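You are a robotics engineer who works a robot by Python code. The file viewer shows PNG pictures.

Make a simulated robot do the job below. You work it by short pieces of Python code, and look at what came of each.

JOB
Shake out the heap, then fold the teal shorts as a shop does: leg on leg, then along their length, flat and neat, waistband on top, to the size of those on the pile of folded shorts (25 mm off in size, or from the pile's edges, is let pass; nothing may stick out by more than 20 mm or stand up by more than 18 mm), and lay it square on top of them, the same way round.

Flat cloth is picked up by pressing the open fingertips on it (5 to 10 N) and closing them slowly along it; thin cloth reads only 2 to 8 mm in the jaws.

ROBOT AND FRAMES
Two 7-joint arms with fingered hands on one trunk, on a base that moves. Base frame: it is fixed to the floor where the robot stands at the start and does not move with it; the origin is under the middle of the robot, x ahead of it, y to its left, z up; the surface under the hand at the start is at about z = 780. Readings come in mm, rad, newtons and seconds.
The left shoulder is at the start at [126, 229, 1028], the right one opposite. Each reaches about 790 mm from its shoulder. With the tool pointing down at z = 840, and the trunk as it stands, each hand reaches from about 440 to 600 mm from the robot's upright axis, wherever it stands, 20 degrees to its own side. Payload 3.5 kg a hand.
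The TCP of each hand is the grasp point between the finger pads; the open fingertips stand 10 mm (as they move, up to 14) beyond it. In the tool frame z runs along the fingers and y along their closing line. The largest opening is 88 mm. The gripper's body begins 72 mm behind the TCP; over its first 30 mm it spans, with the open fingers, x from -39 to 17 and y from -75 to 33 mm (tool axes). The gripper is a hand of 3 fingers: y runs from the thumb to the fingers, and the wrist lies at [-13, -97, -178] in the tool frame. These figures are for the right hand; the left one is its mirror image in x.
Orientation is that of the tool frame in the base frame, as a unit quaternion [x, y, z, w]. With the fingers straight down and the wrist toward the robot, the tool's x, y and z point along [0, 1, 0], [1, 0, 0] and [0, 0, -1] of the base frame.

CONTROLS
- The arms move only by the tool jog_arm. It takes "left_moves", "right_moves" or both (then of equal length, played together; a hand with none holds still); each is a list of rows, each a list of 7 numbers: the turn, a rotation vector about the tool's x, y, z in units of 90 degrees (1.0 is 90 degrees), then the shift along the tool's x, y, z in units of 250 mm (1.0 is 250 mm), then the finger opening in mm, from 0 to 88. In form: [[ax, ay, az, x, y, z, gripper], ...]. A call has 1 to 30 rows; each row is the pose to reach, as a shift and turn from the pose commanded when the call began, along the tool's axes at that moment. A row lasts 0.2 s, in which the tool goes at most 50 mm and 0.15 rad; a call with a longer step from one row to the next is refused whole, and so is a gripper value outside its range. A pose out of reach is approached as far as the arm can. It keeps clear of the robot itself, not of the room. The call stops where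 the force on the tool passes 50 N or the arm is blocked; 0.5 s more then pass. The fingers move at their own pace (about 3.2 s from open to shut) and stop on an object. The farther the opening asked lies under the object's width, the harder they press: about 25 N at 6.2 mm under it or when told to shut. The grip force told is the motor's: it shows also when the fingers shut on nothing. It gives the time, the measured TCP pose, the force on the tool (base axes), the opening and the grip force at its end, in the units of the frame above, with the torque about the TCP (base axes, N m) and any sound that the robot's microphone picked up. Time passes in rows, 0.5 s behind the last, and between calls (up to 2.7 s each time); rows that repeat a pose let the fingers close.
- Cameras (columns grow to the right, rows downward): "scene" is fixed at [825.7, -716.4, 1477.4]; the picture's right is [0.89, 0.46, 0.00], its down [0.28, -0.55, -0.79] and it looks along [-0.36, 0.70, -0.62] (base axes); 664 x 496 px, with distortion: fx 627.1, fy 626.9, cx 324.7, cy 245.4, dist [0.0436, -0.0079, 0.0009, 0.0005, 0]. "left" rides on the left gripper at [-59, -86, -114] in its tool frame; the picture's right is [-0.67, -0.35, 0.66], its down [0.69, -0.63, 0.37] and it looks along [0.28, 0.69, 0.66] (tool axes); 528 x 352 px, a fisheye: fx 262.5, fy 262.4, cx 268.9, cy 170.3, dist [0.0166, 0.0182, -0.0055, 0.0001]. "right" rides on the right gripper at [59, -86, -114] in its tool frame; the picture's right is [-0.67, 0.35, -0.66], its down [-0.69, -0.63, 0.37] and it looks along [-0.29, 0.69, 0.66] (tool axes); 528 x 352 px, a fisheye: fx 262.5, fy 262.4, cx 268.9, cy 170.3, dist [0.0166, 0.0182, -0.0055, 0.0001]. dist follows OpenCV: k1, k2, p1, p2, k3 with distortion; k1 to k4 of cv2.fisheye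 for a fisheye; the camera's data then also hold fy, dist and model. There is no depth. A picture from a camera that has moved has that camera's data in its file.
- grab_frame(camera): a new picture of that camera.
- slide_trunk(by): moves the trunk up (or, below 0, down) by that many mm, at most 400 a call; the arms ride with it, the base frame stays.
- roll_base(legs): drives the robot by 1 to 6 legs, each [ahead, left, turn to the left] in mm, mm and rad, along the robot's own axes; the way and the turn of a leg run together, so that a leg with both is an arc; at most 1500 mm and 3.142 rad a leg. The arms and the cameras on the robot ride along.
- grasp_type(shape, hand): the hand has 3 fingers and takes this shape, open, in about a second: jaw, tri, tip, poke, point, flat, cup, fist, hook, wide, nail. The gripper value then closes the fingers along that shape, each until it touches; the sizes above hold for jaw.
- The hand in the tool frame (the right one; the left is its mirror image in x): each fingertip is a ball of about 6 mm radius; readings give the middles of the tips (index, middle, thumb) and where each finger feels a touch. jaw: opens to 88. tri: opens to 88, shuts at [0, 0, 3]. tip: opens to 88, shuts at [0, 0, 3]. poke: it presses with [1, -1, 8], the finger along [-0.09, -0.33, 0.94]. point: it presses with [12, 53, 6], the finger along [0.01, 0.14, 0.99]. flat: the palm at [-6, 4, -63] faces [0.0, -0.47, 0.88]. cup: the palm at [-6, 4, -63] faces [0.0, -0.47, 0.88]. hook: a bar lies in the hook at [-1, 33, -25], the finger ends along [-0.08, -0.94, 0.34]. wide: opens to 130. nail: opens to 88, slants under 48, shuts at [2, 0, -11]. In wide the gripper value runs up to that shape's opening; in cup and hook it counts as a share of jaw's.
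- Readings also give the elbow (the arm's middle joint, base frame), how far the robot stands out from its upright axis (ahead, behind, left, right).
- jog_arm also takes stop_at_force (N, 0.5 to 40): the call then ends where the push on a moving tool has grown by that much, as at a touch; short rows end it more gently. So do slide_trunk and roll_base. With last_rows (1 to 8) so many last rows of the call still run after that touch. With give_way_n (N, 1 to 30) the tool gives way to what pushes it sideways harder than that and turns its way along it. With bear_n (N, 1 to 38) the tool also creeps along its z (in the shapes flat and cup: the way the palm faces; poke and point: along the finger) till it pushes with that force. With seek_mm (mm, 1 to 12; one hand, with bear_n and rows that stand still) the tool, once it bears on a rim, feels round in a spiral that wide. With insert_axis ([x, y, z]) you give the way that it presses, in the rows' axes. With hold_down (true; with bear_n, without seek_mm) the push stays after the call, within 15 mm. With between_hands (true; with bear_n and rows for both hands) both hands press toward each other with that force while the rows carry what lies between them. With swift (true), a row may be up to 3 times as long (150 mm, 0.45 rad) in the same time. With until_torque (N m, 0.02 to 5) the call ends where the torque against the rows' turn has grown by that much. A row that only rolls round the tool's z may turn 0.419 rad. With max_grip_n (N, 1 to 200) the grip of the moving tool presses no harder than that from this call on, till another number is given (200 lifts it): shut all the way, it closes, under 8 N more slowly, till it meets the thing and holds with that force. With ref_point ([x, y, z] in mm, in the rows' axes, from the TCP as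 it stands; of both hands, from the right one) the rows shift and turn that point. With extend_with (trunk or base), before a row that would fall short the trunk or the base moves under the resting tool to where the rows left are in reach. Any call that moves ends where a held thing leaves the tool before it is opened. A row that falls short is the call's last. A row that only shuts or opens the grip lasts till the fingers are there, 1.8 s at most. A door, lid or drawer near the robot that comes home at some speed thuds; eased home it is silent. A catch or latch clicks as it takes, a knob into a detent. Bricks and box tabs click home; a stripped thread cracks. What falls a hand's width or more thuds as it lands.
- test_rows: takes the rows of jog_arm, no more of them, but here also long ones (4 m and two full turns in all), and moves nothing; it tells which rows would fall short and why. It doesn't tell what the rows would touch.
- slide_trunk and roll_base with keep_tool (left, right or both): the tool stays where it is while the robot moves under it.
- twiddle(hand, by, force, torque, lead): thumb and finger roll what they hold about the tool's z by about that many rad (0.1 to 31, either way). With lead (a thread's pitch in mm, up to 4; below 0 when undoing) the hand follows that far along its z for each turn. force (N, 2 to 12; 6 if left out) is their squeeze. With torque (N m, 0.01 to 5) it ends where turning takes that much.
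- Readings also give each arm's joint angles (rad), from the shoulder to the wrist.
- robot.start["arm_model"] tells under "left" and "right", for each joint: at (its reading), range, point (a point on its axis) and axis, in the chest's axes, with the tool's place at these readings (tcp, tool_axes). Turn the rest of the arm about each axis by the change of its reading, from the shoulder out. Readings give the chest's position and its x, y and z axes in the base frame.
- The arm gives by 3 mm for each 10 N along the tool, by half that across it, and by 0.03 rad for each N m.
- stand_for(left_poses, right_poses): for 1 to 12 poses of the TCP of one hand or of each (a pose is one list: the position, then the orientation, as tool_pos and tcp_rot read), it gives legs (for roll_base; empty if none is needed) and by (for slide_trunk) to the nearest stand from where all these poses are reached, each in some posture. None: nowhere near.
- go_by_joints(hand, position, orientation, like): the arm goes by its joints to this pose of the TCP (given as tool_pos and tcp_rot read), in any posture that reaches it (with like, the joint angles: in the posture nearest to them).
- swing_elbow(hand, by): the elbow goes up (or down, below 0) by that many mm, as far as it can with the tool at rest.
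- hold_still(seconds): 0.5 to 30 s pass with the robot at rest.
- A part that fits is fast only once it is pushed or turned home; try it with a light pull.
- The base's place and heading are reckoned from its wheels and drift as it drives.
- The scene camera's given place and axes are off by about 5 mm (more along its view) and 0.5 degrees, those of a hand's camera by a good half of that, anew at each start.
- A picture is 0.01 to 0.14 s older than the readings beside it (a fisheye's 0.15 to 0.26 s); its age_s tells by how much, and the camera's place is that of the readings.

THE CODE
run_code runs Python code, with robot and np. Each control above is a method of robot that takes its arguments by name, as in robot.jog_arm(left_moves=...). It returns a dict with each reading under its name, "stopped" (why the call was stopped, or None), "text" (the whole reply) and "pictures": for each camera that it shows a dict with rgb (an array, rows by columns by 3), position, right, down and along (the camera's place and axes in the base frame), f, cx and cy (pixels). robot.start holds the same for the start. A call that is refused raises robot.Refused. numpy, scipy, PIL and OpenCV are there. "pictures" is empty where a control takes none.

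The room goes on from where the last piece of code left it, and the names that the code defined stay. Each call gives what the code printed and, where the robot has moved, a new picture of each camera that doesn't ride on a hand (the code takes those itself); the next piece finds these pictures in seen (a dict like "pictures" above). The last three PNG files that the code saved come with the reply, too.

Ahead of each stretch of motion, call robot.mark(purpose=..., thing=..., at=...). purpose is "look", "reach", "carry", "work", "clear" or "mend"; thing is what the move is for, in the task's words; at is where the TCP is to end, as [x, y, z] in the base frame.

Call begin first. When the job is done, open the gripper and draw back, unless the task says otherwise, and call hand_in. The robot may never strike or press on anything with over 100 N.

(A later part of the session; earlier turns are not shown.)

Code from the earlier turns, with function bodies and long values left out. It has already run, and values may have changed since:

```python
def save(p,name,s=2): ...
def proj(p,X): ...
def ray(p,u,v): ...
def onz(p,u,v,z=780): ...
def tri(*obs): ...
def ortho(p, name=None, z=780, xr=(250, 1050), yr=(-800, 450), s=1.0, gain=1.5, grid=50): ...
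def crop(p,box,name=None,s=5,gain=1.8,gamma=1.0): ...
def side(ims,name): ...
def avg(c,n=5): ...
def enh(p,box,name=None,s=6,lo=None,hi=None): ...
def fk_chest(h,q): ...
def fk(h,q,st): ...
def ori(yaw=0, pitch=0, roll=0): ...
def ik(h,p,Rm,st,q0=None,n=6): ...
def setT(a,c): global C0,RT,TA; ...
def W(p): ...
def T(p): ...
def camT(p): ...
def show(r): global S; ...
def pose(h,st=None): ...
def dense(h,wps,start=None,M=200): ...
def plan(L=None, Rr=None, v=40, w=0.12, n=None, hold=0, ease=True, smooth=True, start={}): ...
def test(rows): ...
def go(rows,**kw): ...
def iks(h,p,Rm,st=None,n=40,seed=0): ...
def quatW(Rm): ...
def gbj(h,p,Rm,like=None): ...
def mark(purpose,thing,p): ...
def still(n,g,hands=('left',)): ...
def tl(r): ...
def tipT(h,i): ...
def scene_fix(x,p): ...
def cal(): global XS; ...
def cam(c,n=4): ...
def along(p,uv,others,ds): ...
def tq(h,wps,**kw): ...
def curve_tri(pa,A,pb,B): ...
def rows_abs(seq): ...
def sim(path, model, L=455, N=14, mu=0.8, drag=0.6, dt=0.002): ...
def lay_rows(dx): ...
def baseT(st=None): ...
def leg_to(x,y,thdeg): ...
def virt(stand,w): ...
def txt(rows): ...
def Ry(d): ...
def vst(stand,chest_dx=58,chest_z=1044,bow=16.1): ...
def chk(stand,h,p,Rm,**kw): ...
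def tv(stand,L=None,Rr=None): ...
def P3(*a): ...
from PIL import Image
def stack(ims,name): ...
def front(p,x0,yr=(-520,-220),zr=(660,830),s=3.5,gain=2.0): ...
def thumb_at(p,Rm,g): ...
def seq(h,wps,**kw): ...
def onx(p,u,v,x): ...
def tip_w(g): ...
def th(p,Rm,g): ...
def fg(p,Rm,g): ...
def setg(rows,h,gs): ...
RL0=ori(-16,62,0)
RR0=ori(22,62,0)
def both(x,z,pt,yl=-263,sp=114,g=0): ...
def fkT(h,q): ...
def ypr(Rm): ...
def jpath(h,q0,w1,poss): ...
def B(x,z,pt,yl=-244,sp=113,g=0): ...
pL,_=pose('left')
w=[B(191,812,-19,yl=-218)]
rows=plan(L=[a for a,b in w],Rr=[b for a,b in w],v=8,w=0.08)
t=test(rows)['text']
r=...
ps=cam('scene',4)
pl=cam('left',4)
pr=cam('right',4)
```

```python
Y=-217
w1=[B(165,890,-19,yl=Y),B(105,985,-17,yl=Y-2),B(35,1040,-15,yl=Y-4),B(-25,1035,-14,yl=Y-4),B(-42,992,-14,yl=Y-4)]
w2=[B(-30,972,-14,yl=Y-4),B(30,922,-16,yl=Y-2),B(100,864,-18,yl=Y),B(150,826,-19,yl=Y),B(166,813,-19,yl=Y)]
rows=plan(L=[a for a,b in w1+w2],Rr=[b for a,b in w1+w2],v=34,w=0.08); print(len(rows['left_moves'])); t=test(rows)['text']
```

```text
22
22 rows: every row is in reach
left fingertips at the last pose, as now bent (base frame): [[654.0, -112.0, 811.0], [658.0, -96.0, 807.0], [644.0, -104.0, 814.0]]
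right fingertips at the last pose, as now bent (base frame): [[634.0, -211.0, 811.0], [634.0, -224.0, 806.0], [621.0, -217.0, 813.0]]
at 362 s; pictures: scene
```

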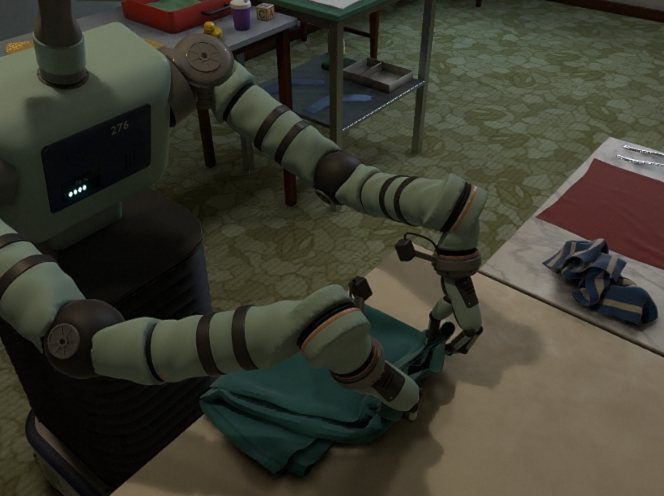

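```python
import inspect
print(pose('left')[0], pose('right')[0], baseT())
print('w1',[ (np.round(a[0][0]).tolist()) for a in w1] if isinstance(w1,list) else w1)
print('w2',[ (np.round(a[0][0]).tolist()) for a in w2] if isinstance(w2,list) else w2)
```

```text
[ 191.06159669 -218.09531465  811.3       ] [ 191.68660979 -331.68796123  811.4       ] (array([-479.44004761, -353.55436745]), np.float64(0.0011848394913138716))
w1 [[165.0, -217.0, 890.0], [105.0, -219.0, 985.0], [35.0, -221.0, 1040.0], [-25.0, -221.0, 1035.0], [-42.0, -221.0, 992.0]]
w2 [[-30.0, -221.0, 972.0], [30.0, -219.0, 922.0], [100.0, -217.0, 864.0], [150.0, -217.0, 826.0], [166.0, -217.0, 813.0]]
at 362 s; pictures: none, as the robot has not moved
```

```python
ps=cam('scene'); pl=cam('left'); pr=cam('right')
Image.fromarray(np.clip(ps['rgb']*1.3,0,255).astype('uint8')).resize((1328,992),Image.BICUBIC).save('a.png')
im=np.hstack([pl['rgb'],pr['rgb']]); Image.fromarray(np.clip(im*1.6,0,255).astype('uint8')).resize((1584,528),Image.BICUBIC).save('b.png')
ortho(ps,'c.png',z=790,xr=(-100,450),yr=(-700,-50),s=1.6,gain=1.8)
for a in w1+w2: print(np.round(a[0][0]), np.round(ypr(a[0][1])), np.round(a[1][0]), np.round(ypr(a[1][1])))
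print(len(rows['left_moves']))
```

```text
[ 165. -217.  890.] [ -3. -19. -16.] [ 165. -330.  890.] [  4. -18.  22.]
[ 105. -219.  985.] [ -3. -17. -16.] [ 105. -332.  985.] [  4. -16.  22.]
[  35. -221. 1040.] [ -4. -14. -16.] [  35. -334. 1040.] [  5. -14.  21.]
[ -25. -221. 1035.] [ -4. -14. -16.] [ -25. -334. 1035.] [  6. -13.  21.]
[ -42. -221.  992.] [ -4. -14. -16.] [ -42. -334.  992.] [  6. -13.  21.]
[ -30. -221.  972.] [ -4. -14. -16.] [ -30. -334.  972.] [  6. -13.  21.]
[  30. -219.  922.] [ -3. -16. -16.] [  30. -332.  922.] [  5. -15.  22.]
[ 100. -217.  864.] [ -3. -18. -16.] [ 100. -330.  864.] [  4. -17.  22.]
[ 150. -217.  826.] [ -3. -19. -16.] [ 150. -330.  826.] [  4. -18.  22.]
[ 166. -217.  813.] [ -3. -19. -16.] [ 166. -330.  813.] [  4. -18.  22.]
22
at 362 s; pictures: a.png, b.png, c.png
```

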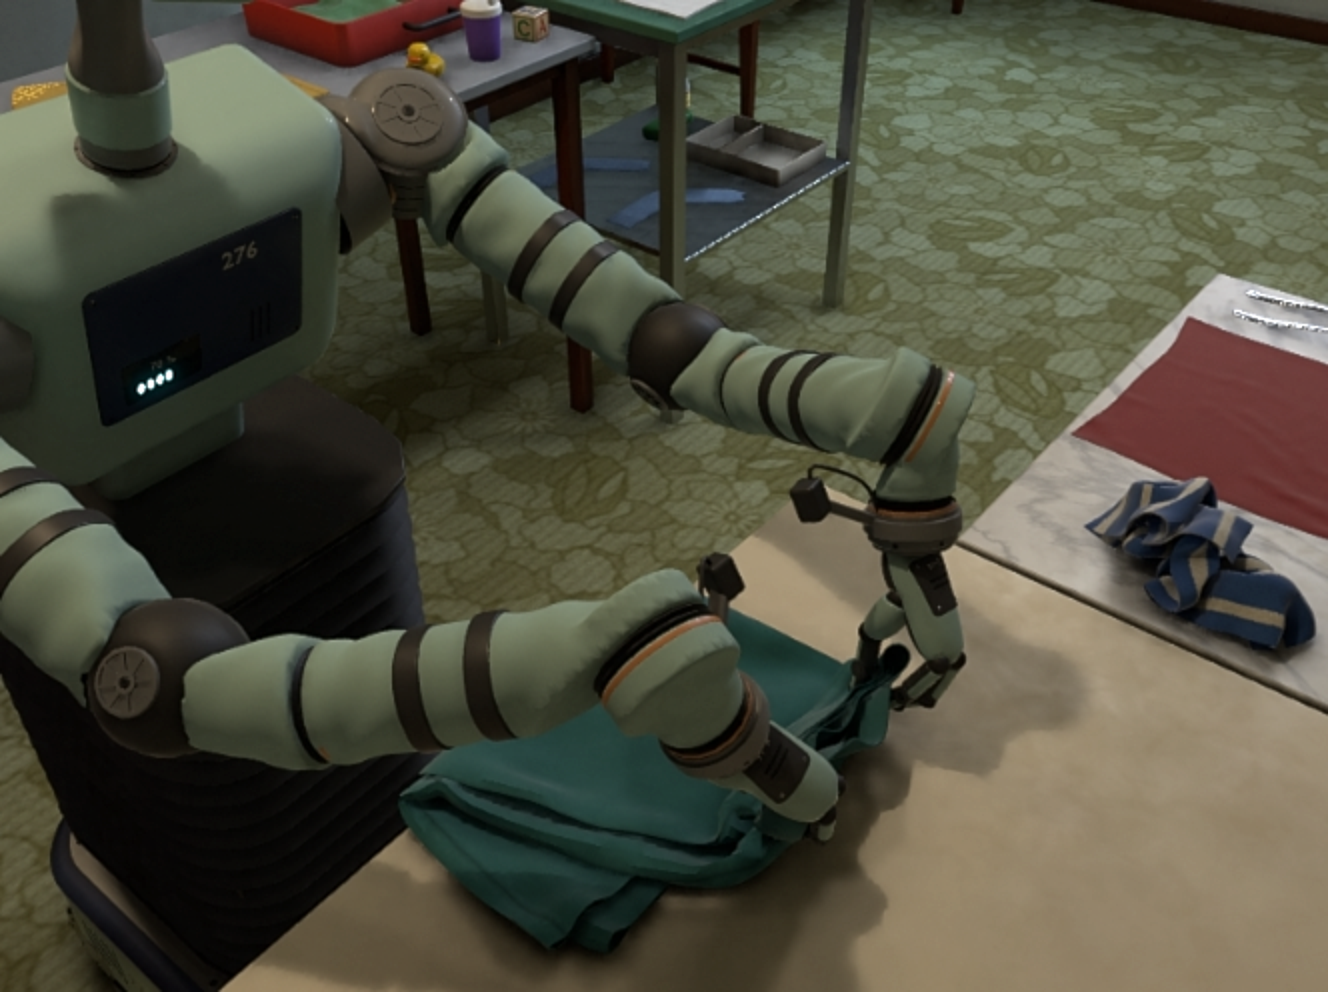

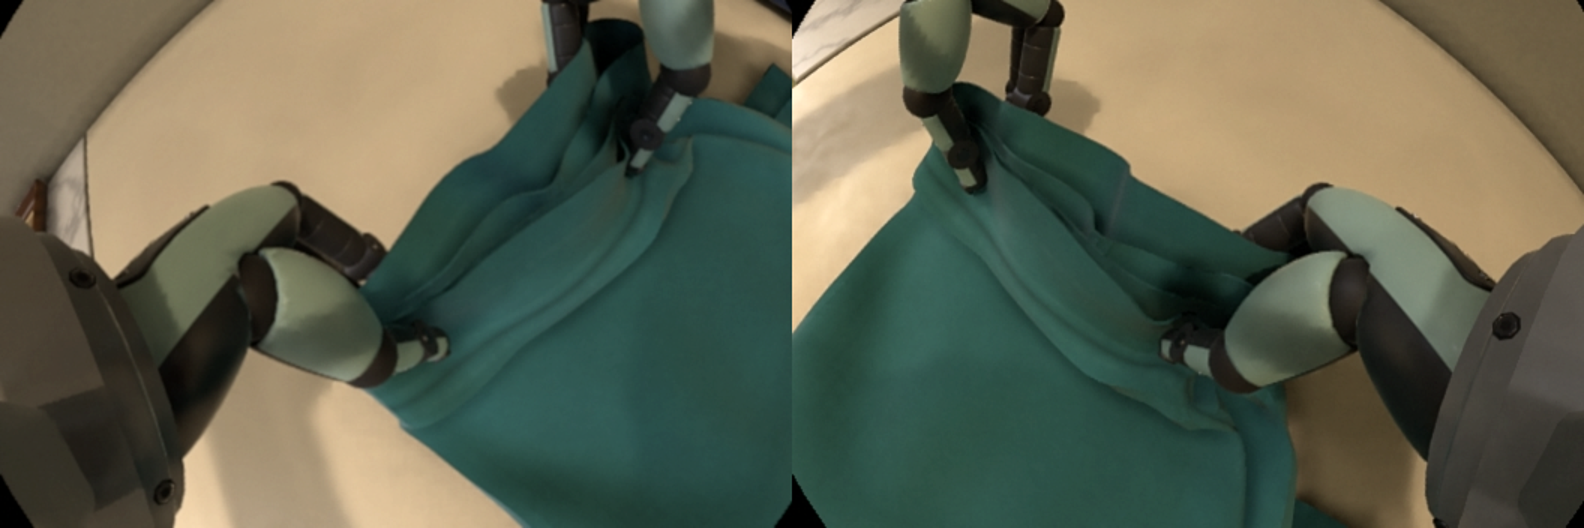

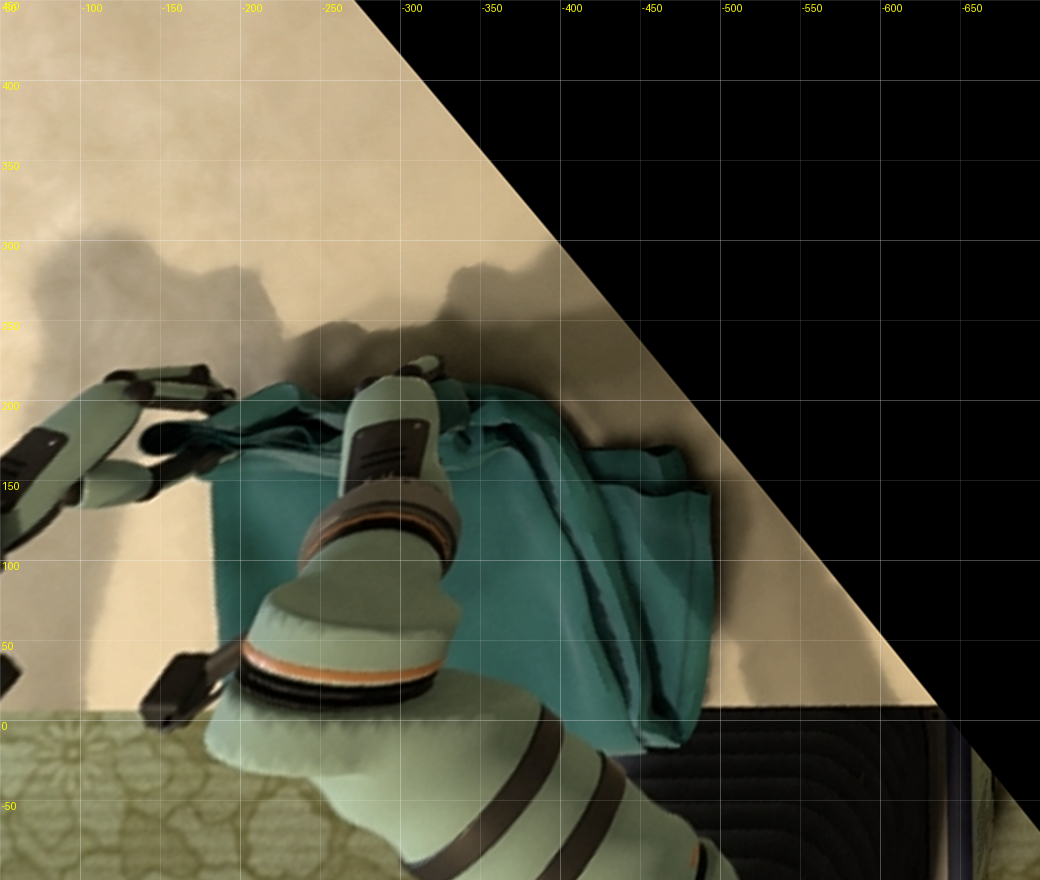

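```python
rows=plan(L=[a[0] for a in w1],Rr=[a[1] for a in w1],v=32)
print(len(rows['left_moves']), test(rows)['text'].split('\n')[0] if test(rows) else '')
mark('work','teal shorts: length fold',w2[-1][0][0])
r=go(rows)
ps=cam('scene'); pl=cam('left'); pr=cam('right')
Image.fromarray(np.clip(ps['rgb']*1.3,0,255).astype('uint8')).resize((1328,992),Image.BICUBIC).save('a.png')
im=np.hstack([pl['rgb'],pr['rgb']]); Image.fromarray(np.clip(im*1.6,0,255).astype('uint8')).resize((1584,528),Image.BICUBIC).save('b.png')
ortho(ps,'c.png',z=786,xr=(-100,450),yr=(-700,-50),s=1.6,gain=1.8)
```

```text
15 rows: every row is in reach
left fingertips at the last pose, as now bent (base frame): [[451.0, -73.0, 991.0], [454.0, -56.0, 987.0], [440.0, -64.0, 993.0]]
right fingertips at the last pose, as now bent (base frame): [[429.0, -172.0, 991.0], [430.0, -186.0, 986.0], [416.0, -178.0, 992.0]]
15 rows: every row is in reach
left fingertips at the last pose, as now bent (base frame): [[451.0, -73.0, 991.0], [454.0, -56.0, 987.0], [440.0, -64.0, 993.0]]
right fingertips at the last pose, as now bent (base frame): [[429.0, -172.0, 991.0], [430.0, -186.0, 986.0], [416.0, -178.0, 992.0]]
15 every row is in reach
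t 366.5 stopped None base [-7.9, -104.2, -0.21] trunk [-129.0, 325.0] chest [-426. -353. 1042.] [ 0.94 -0.2  -0.28]
left [ -41.4 -220.2  993.3] F [0.1, 1.2, -1.1] open 0.0 grip 24.9 q [ 1.36  1.04 -0.37  2.23  2.33 -2.3   2.16] elb [-139.   77. 1013.]
right [ -41.3 -335.4  992.8] F [-1.1, -0.1, -0.8] open 4.3 grip 25.3 q [ 1.59  0.67 -0.65  2.09  2.05 -2.19  2.33] elb [ -77. -667. 1020.]
at 367 s; pictures: scene, a.png, b.png, c.png
```

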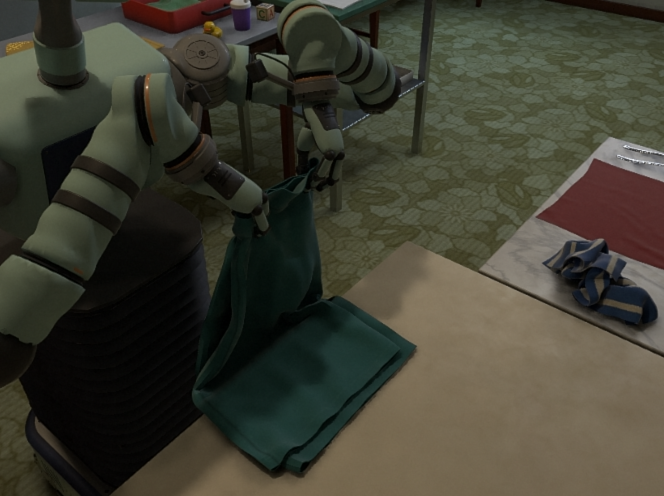

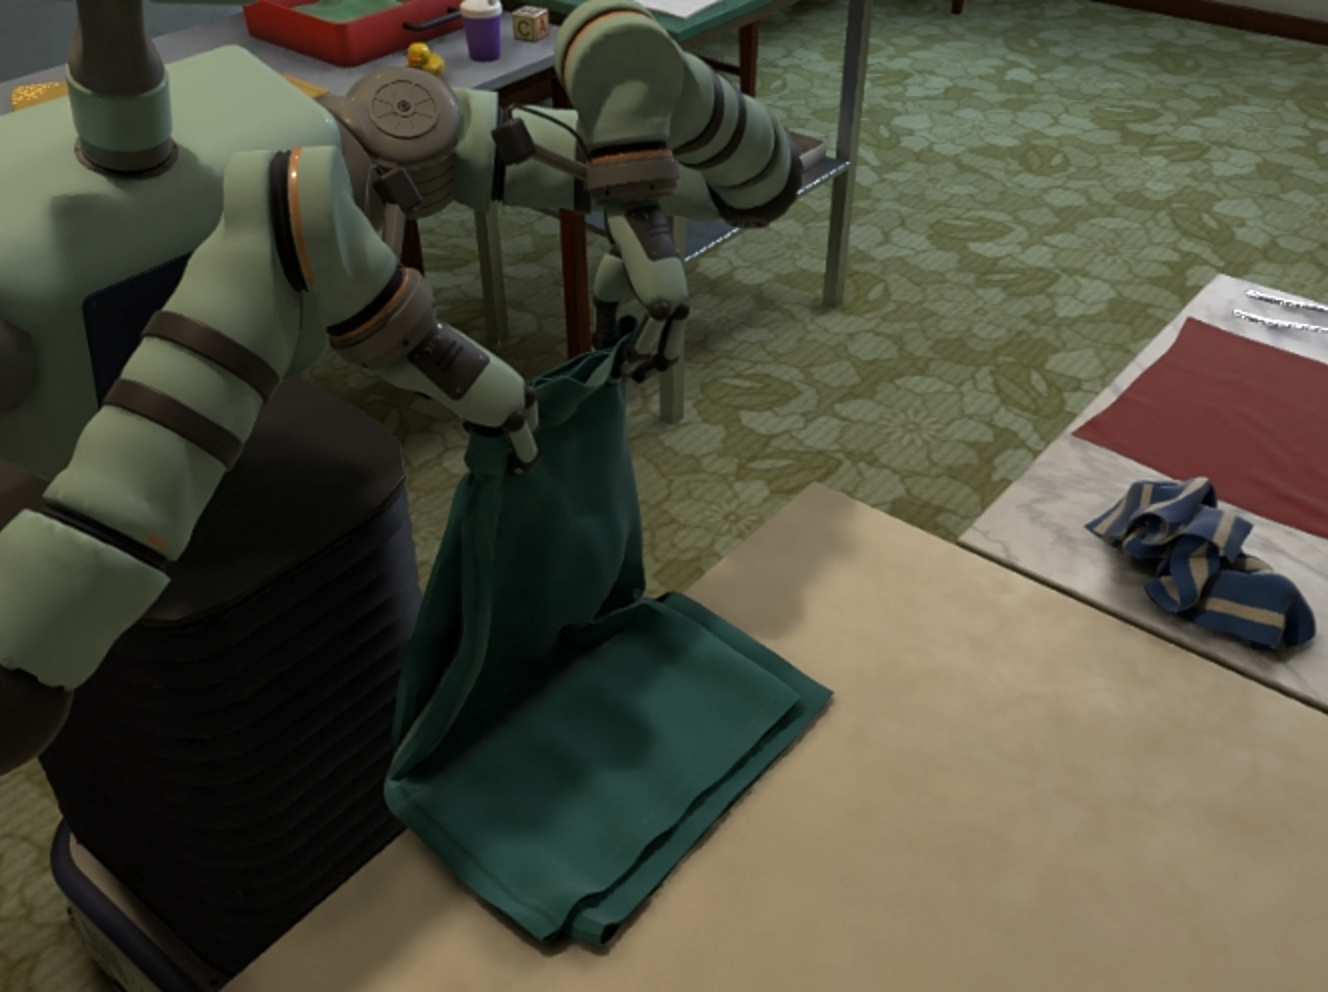

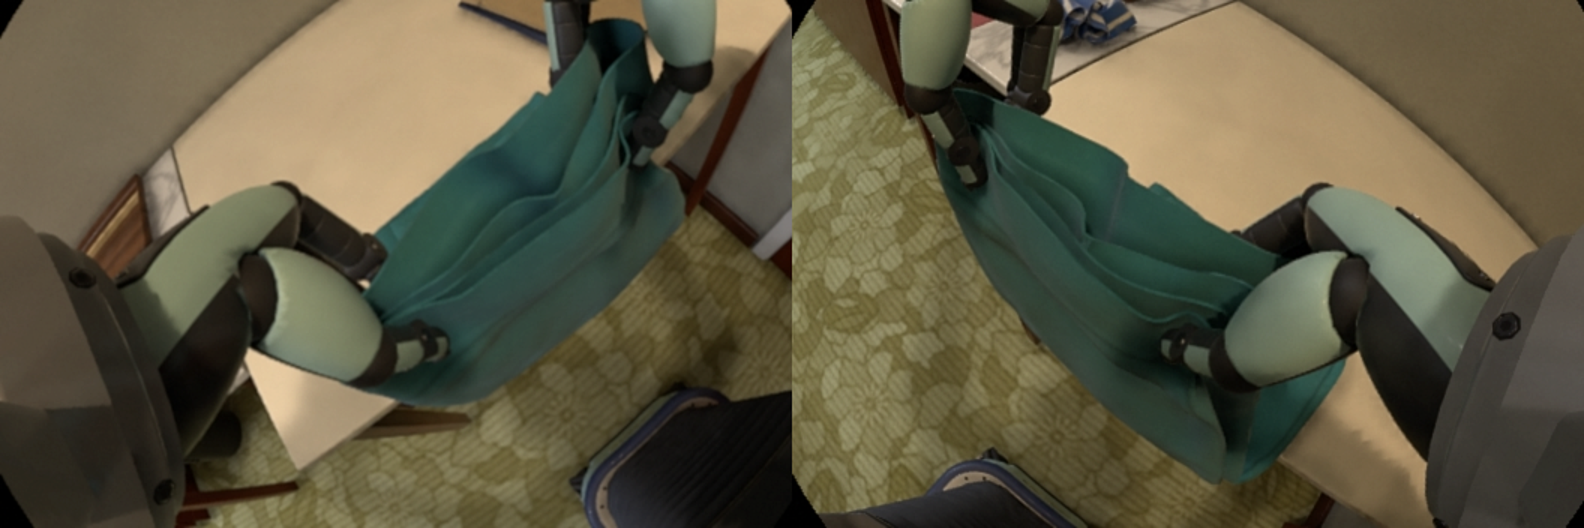

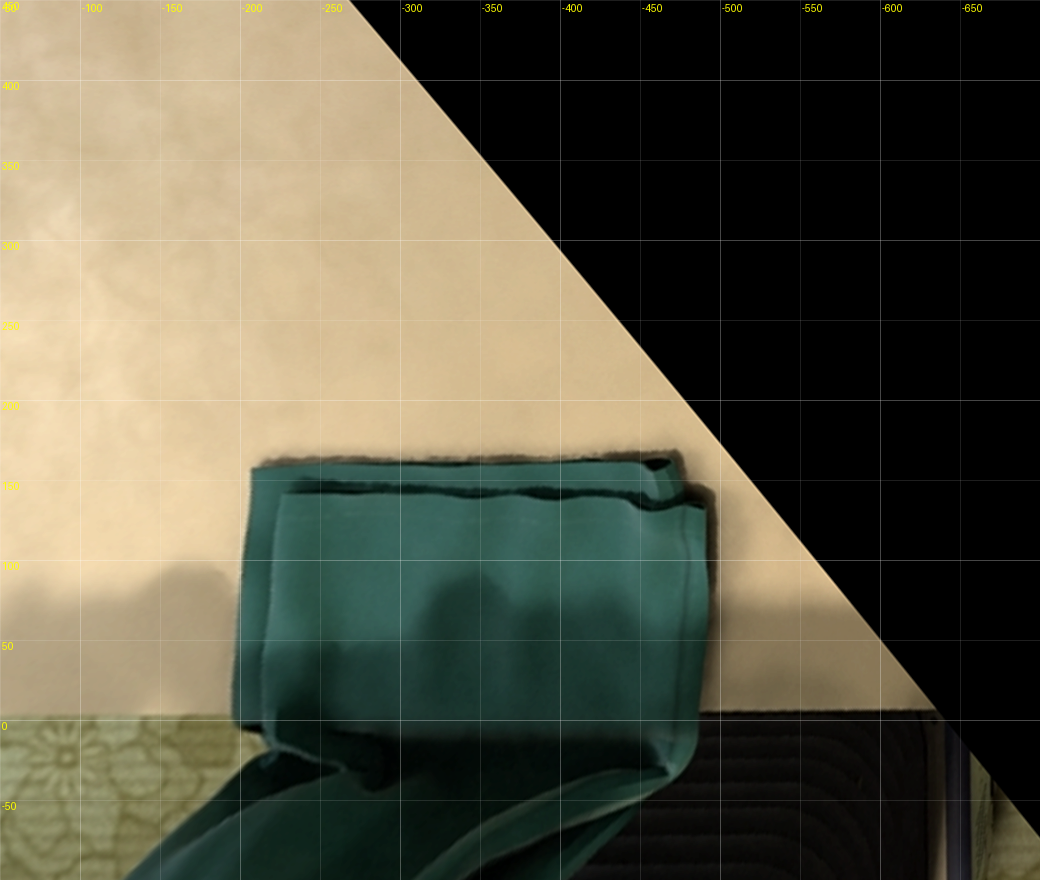

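```python
w2b=w2[:-1]+[B(163,813,-19,yl=-217)]
w2b[-2]=B(148,826,-19,yl=-217)
rows=plan(L=[a[0] for a in w2b],Rr=[a[1] for a in w2b],v=26)
t=robot.test_rows(**rows)['text'].split('\n')[0]; print(t)
assert 'short' not in t
r=go(rows)
ps=cam('scene'); pl=cam('left'); pr=cam('right')
Image.fromarray(np.clip(ps['rgb']*1.3,0,255).astype('uint8')).resize((1328,992),Image.BICUBIC).save('a.png')
im=np.hstack([pl['rgb'],pr['rgb']]); Image.fromarray(np.clip(im*1.6,0,255).astype('uint8')).resize((1584,528),Image.BICUBIC).save('b.png')
ortho(ps,'c.png',z=786,xr=(-100,450),yr=(-700,-50),s=1.6,gain=1.8)
```

```text
every row is in reach
t 369.8 stopped None base [-7.9, -104.2, -0.21] trunk [-129.0, 325.0] chest [-426. -353. 1043.] [ 0.94 -0.2  -0.28]
left [ 164.1 -216.7  812.9] F [-0.4, 2.1, 0.3] open 0.0 grip 25.0 q [ 1.18  0.44 -0.21  1.3   1.42 -2.05  1.16] elb [-117.  -54.  890.]
right [ 163.4 -330.   813.3] F [-2.9, -0.5, -1.0] open 4.3 grip 25.1 q [ 1.36  0.3  -0.51  1.13  1.37 -1.71  1.25] elb [ -93. -586.  921.]
at 370 s; pictures: scene, a.png, b.png, c.png
```

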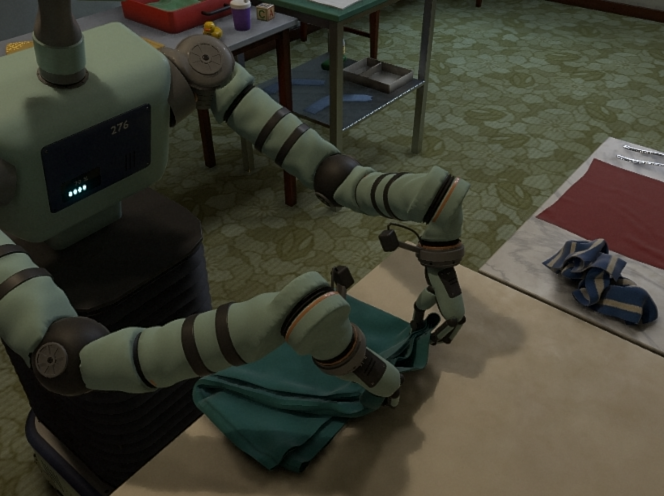

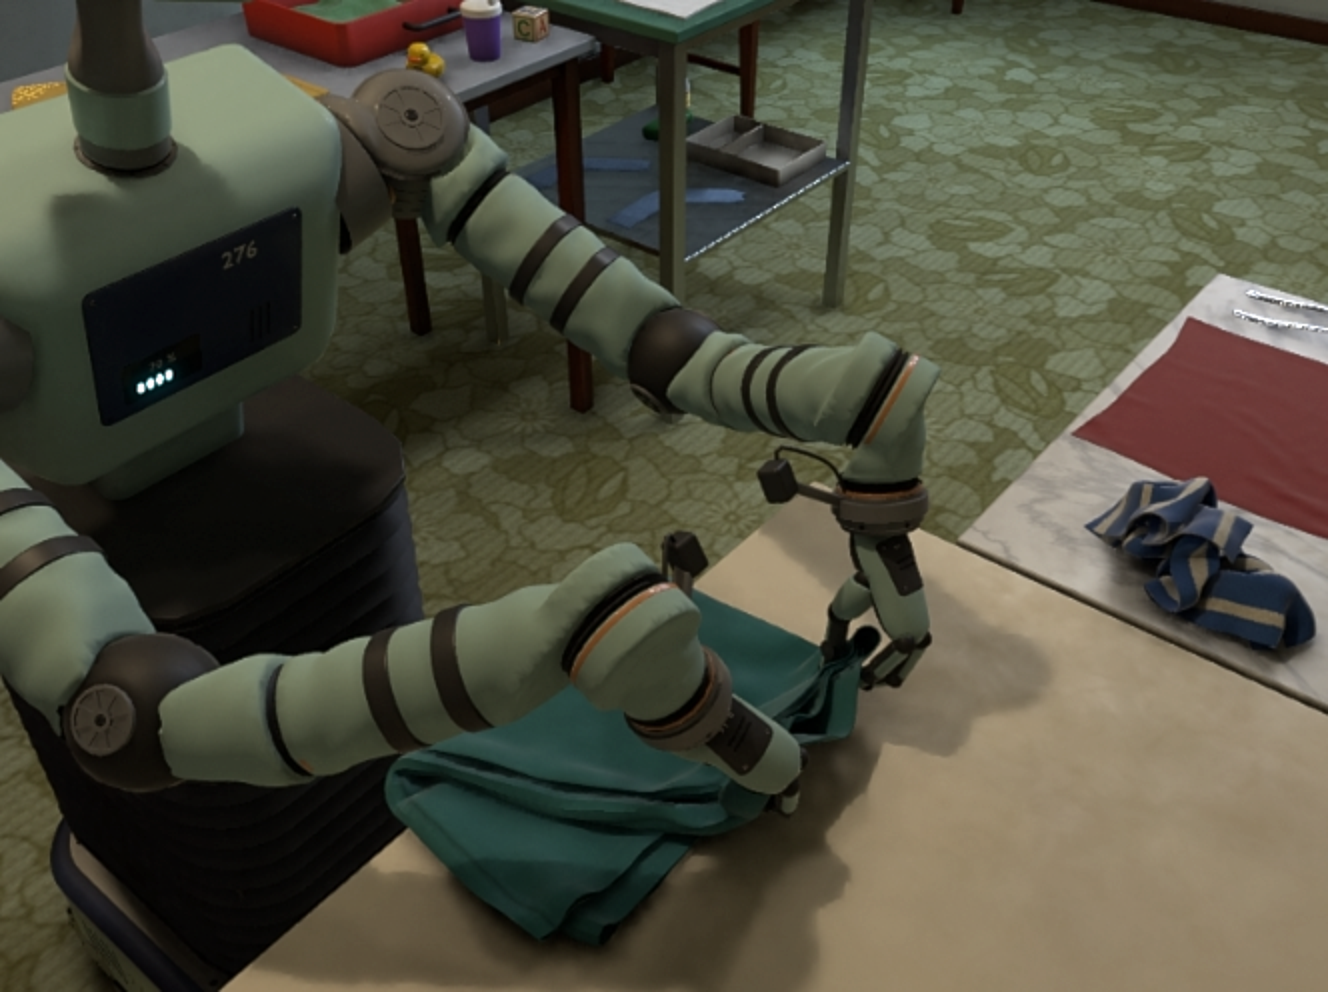

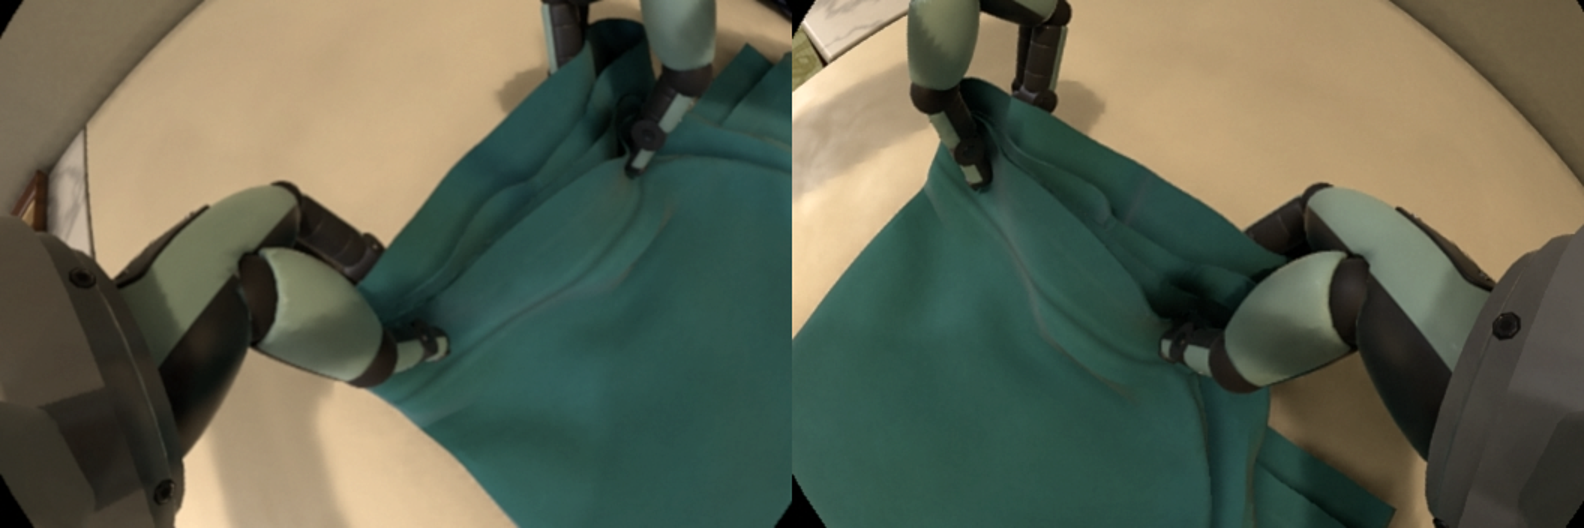

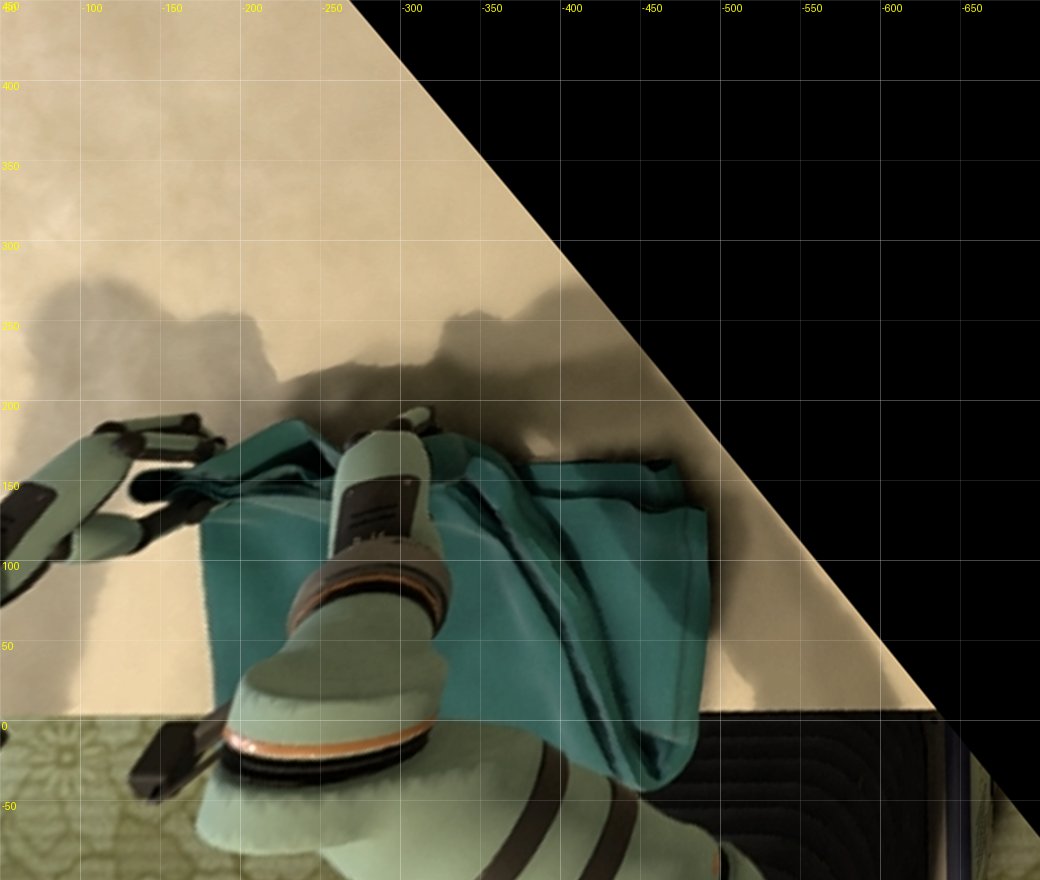

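```python
a=ortho(pl,None,z=792,xr=(-120,280),yr=(-560,-120),s=1.8,gain=2.0)
b=ortho(pr,None,z=792,xr=(-120,280),yr=(-560,-120),s=1.8,gain=2.0)
Image.fromarray(np.hstack([np.array(a),np.array(b)])).save('a.png')
Image.fromarray(np.clip(ps['rgb'][260:490,170:450]*2.0,0,255).astype('uint8')).resize((1400,1150),Image.BICUBIC).save('b.png')
print(pl['position'],pr['position'])
```

```text
[ 118.56606615 -234.86427561  958.6       ] [ 116.96130543 -328.99187381  960.8       ]
at 370 s; pictures: a.png, b.png
```

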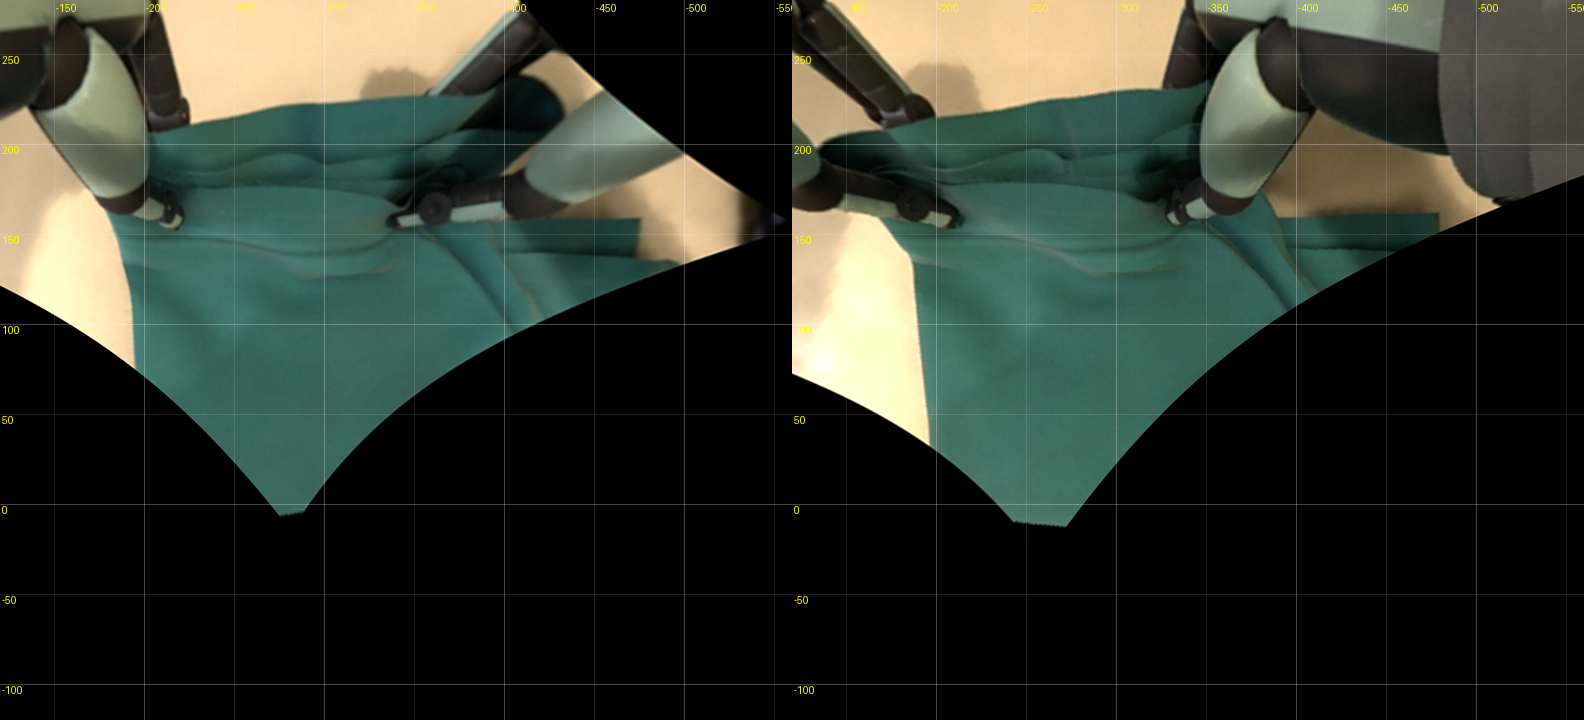

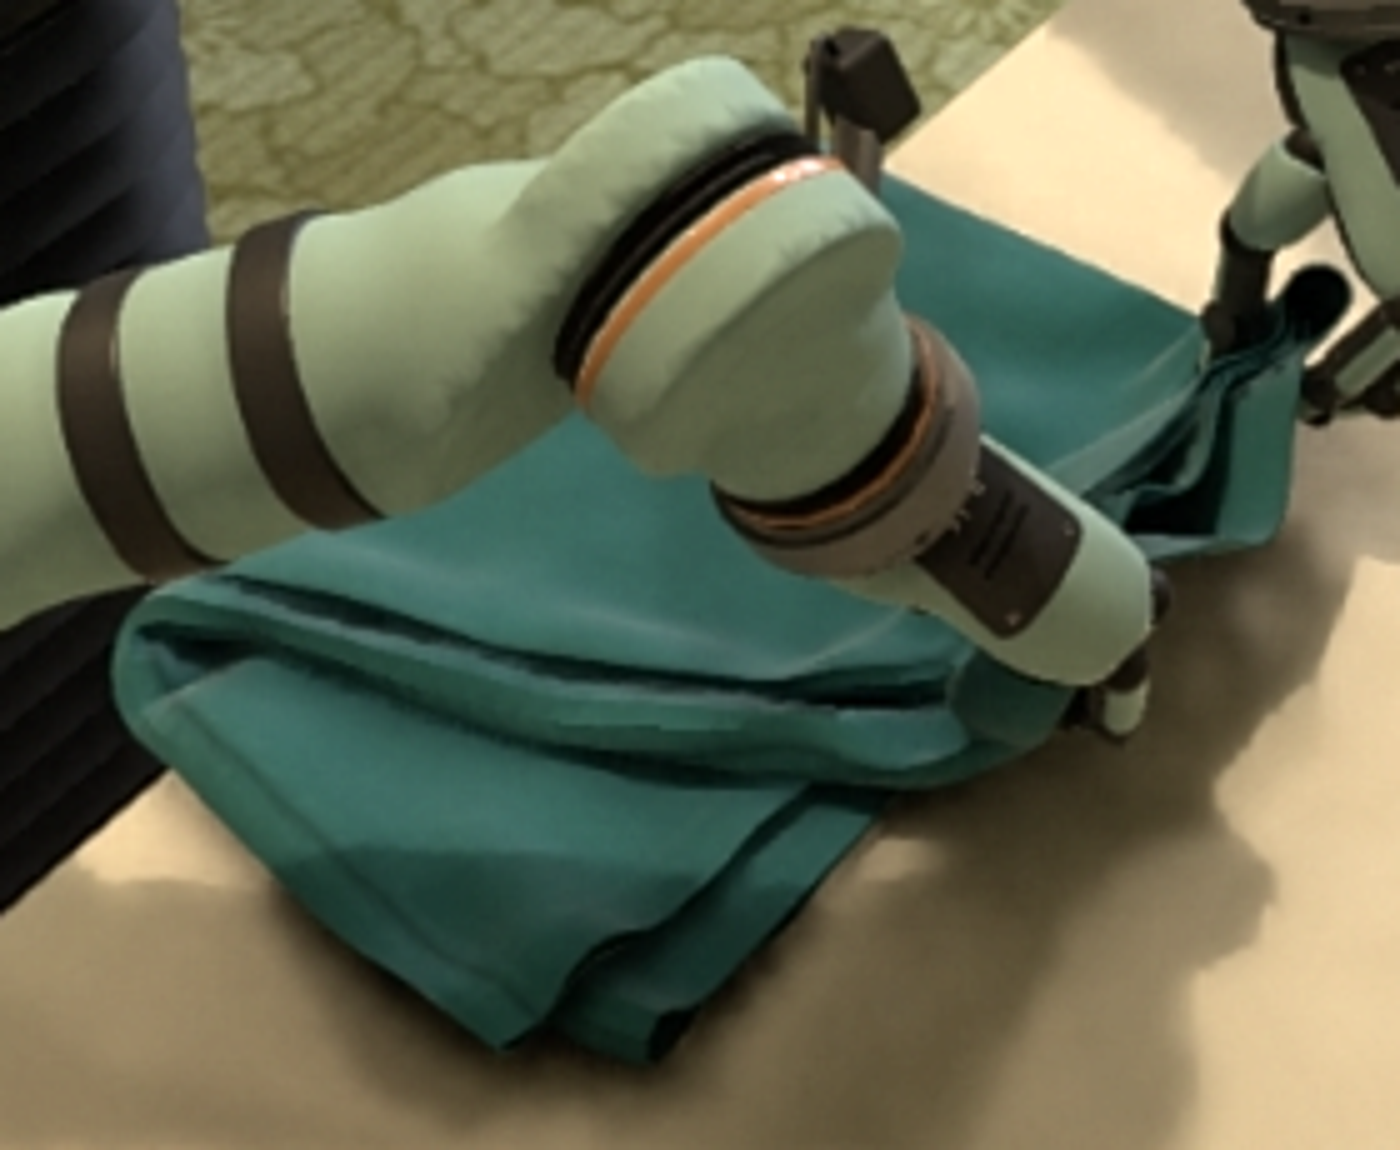

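```python
RLm=Ry(62+19)@RL0; RRm=Ry(62+19)@RR0
Lw=[(P3(166,-216,812.5),RLm,0),(P3(169,-215,812),RLm,0),(P3(171,-214,811),RLm,0),(P3(171,-214,811),RLm,6)]
Rw=[(P3(166,-329,812.5),RRm,0),(P3(169,-328,812),RRm,0),(P3(171,-327,811),RRm,0),(P3(171,-327,811),RRm,0)]
for i,(x,y,z,g) in enumerate([(172,-214,811,12),(174,-214,812,18),(176,-214,813,24),(178,-214,814,30),(181,-214,816,36),(184,-213,820,41),(187,-211,829,45),(189,-207,843,48),(189,-201,861,48)]):
    Lw.append((P3(x,y,z),RLm,g)); Rw.append((P3(171,-327,811),RRm,0))
path=[(186,-193,880,-17),(178,-185,898,-14),(165,-178,913,-10),(148,-172,924,-6),(130,-168,932,-2),(116,-166,936,1),(110,-165,938,2)]
ys=[-329,-333,-337,-341,-344,-346,-347]
for (x,y,z,pt),yr in zip(path,ys):
    Lw.append((P3(x,y,z),Ry(62-pt)@RL0,48)); Rw.append((P3(171,yr,810.5),RRm,0))
rows=rows_abs({'left':Lw,'right':Rw})
t=robot.test_rows(**rows)['text'].split('\n')[0]; print(len(Lw),t)
assert 'short' not in t
mark('work','teal shorts: length fold',Rw[-1][0])
r=go(rows)
ps=cam('scene'); pl=cam('left'); pr=cam('right')
Image.fromarray(np.clip(ps['rgb'][230:490,170:480]*2.0,0,255).astype('uint8')).resize((1395,1170),Image.BICUBIC).save('a.png')
im=np.hstack([pl['rgb'],pr['rgb']]); Image.fromarray(np.clip(im*1.6,0,255).astype('uint8')).resize((1584,528),Image.BICUBIC).save('b.png')
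a=ortho(pl,None,z=792,xr=(-120,280),yr=(-560,-120),s=1.8,gain=2.0)
b=ortho(ps,None,z=792,xr=(-120,280),yr=(-560,-120),s=1.8,gain=2.0)
Image.fromarray(np.hstack([np.array(a),np.array(b)])).save('c.png')
```

```text
20 every row is in reach
t 374.9 stopped None base [-7.9, -104.2, -0.21] trunk [-129.0, 325.0] chest [-426. -352. 1043.] [ 0.94 -0.2  -0.28]
left [ 108.9 -164.7  938. ] F [1.2, -0.8, 0.0] open 46.1 grip 0.0 q [ 1.06  0.65 -0.04  1.91  1.58 -2.21  1.37] elb [-145.   15.  889.]
right [ 171.  -346.3  810.3] F [-2.1, 0.3, -0.1] open 4.3 grip 25.0 q [ 1.35  0.32 -0.49  1.11  1.38 -1.7   1.2 ] elb [ -93. -594.  920.]
at 375 s; pictures: scene, a.png, b.png, c.png
```

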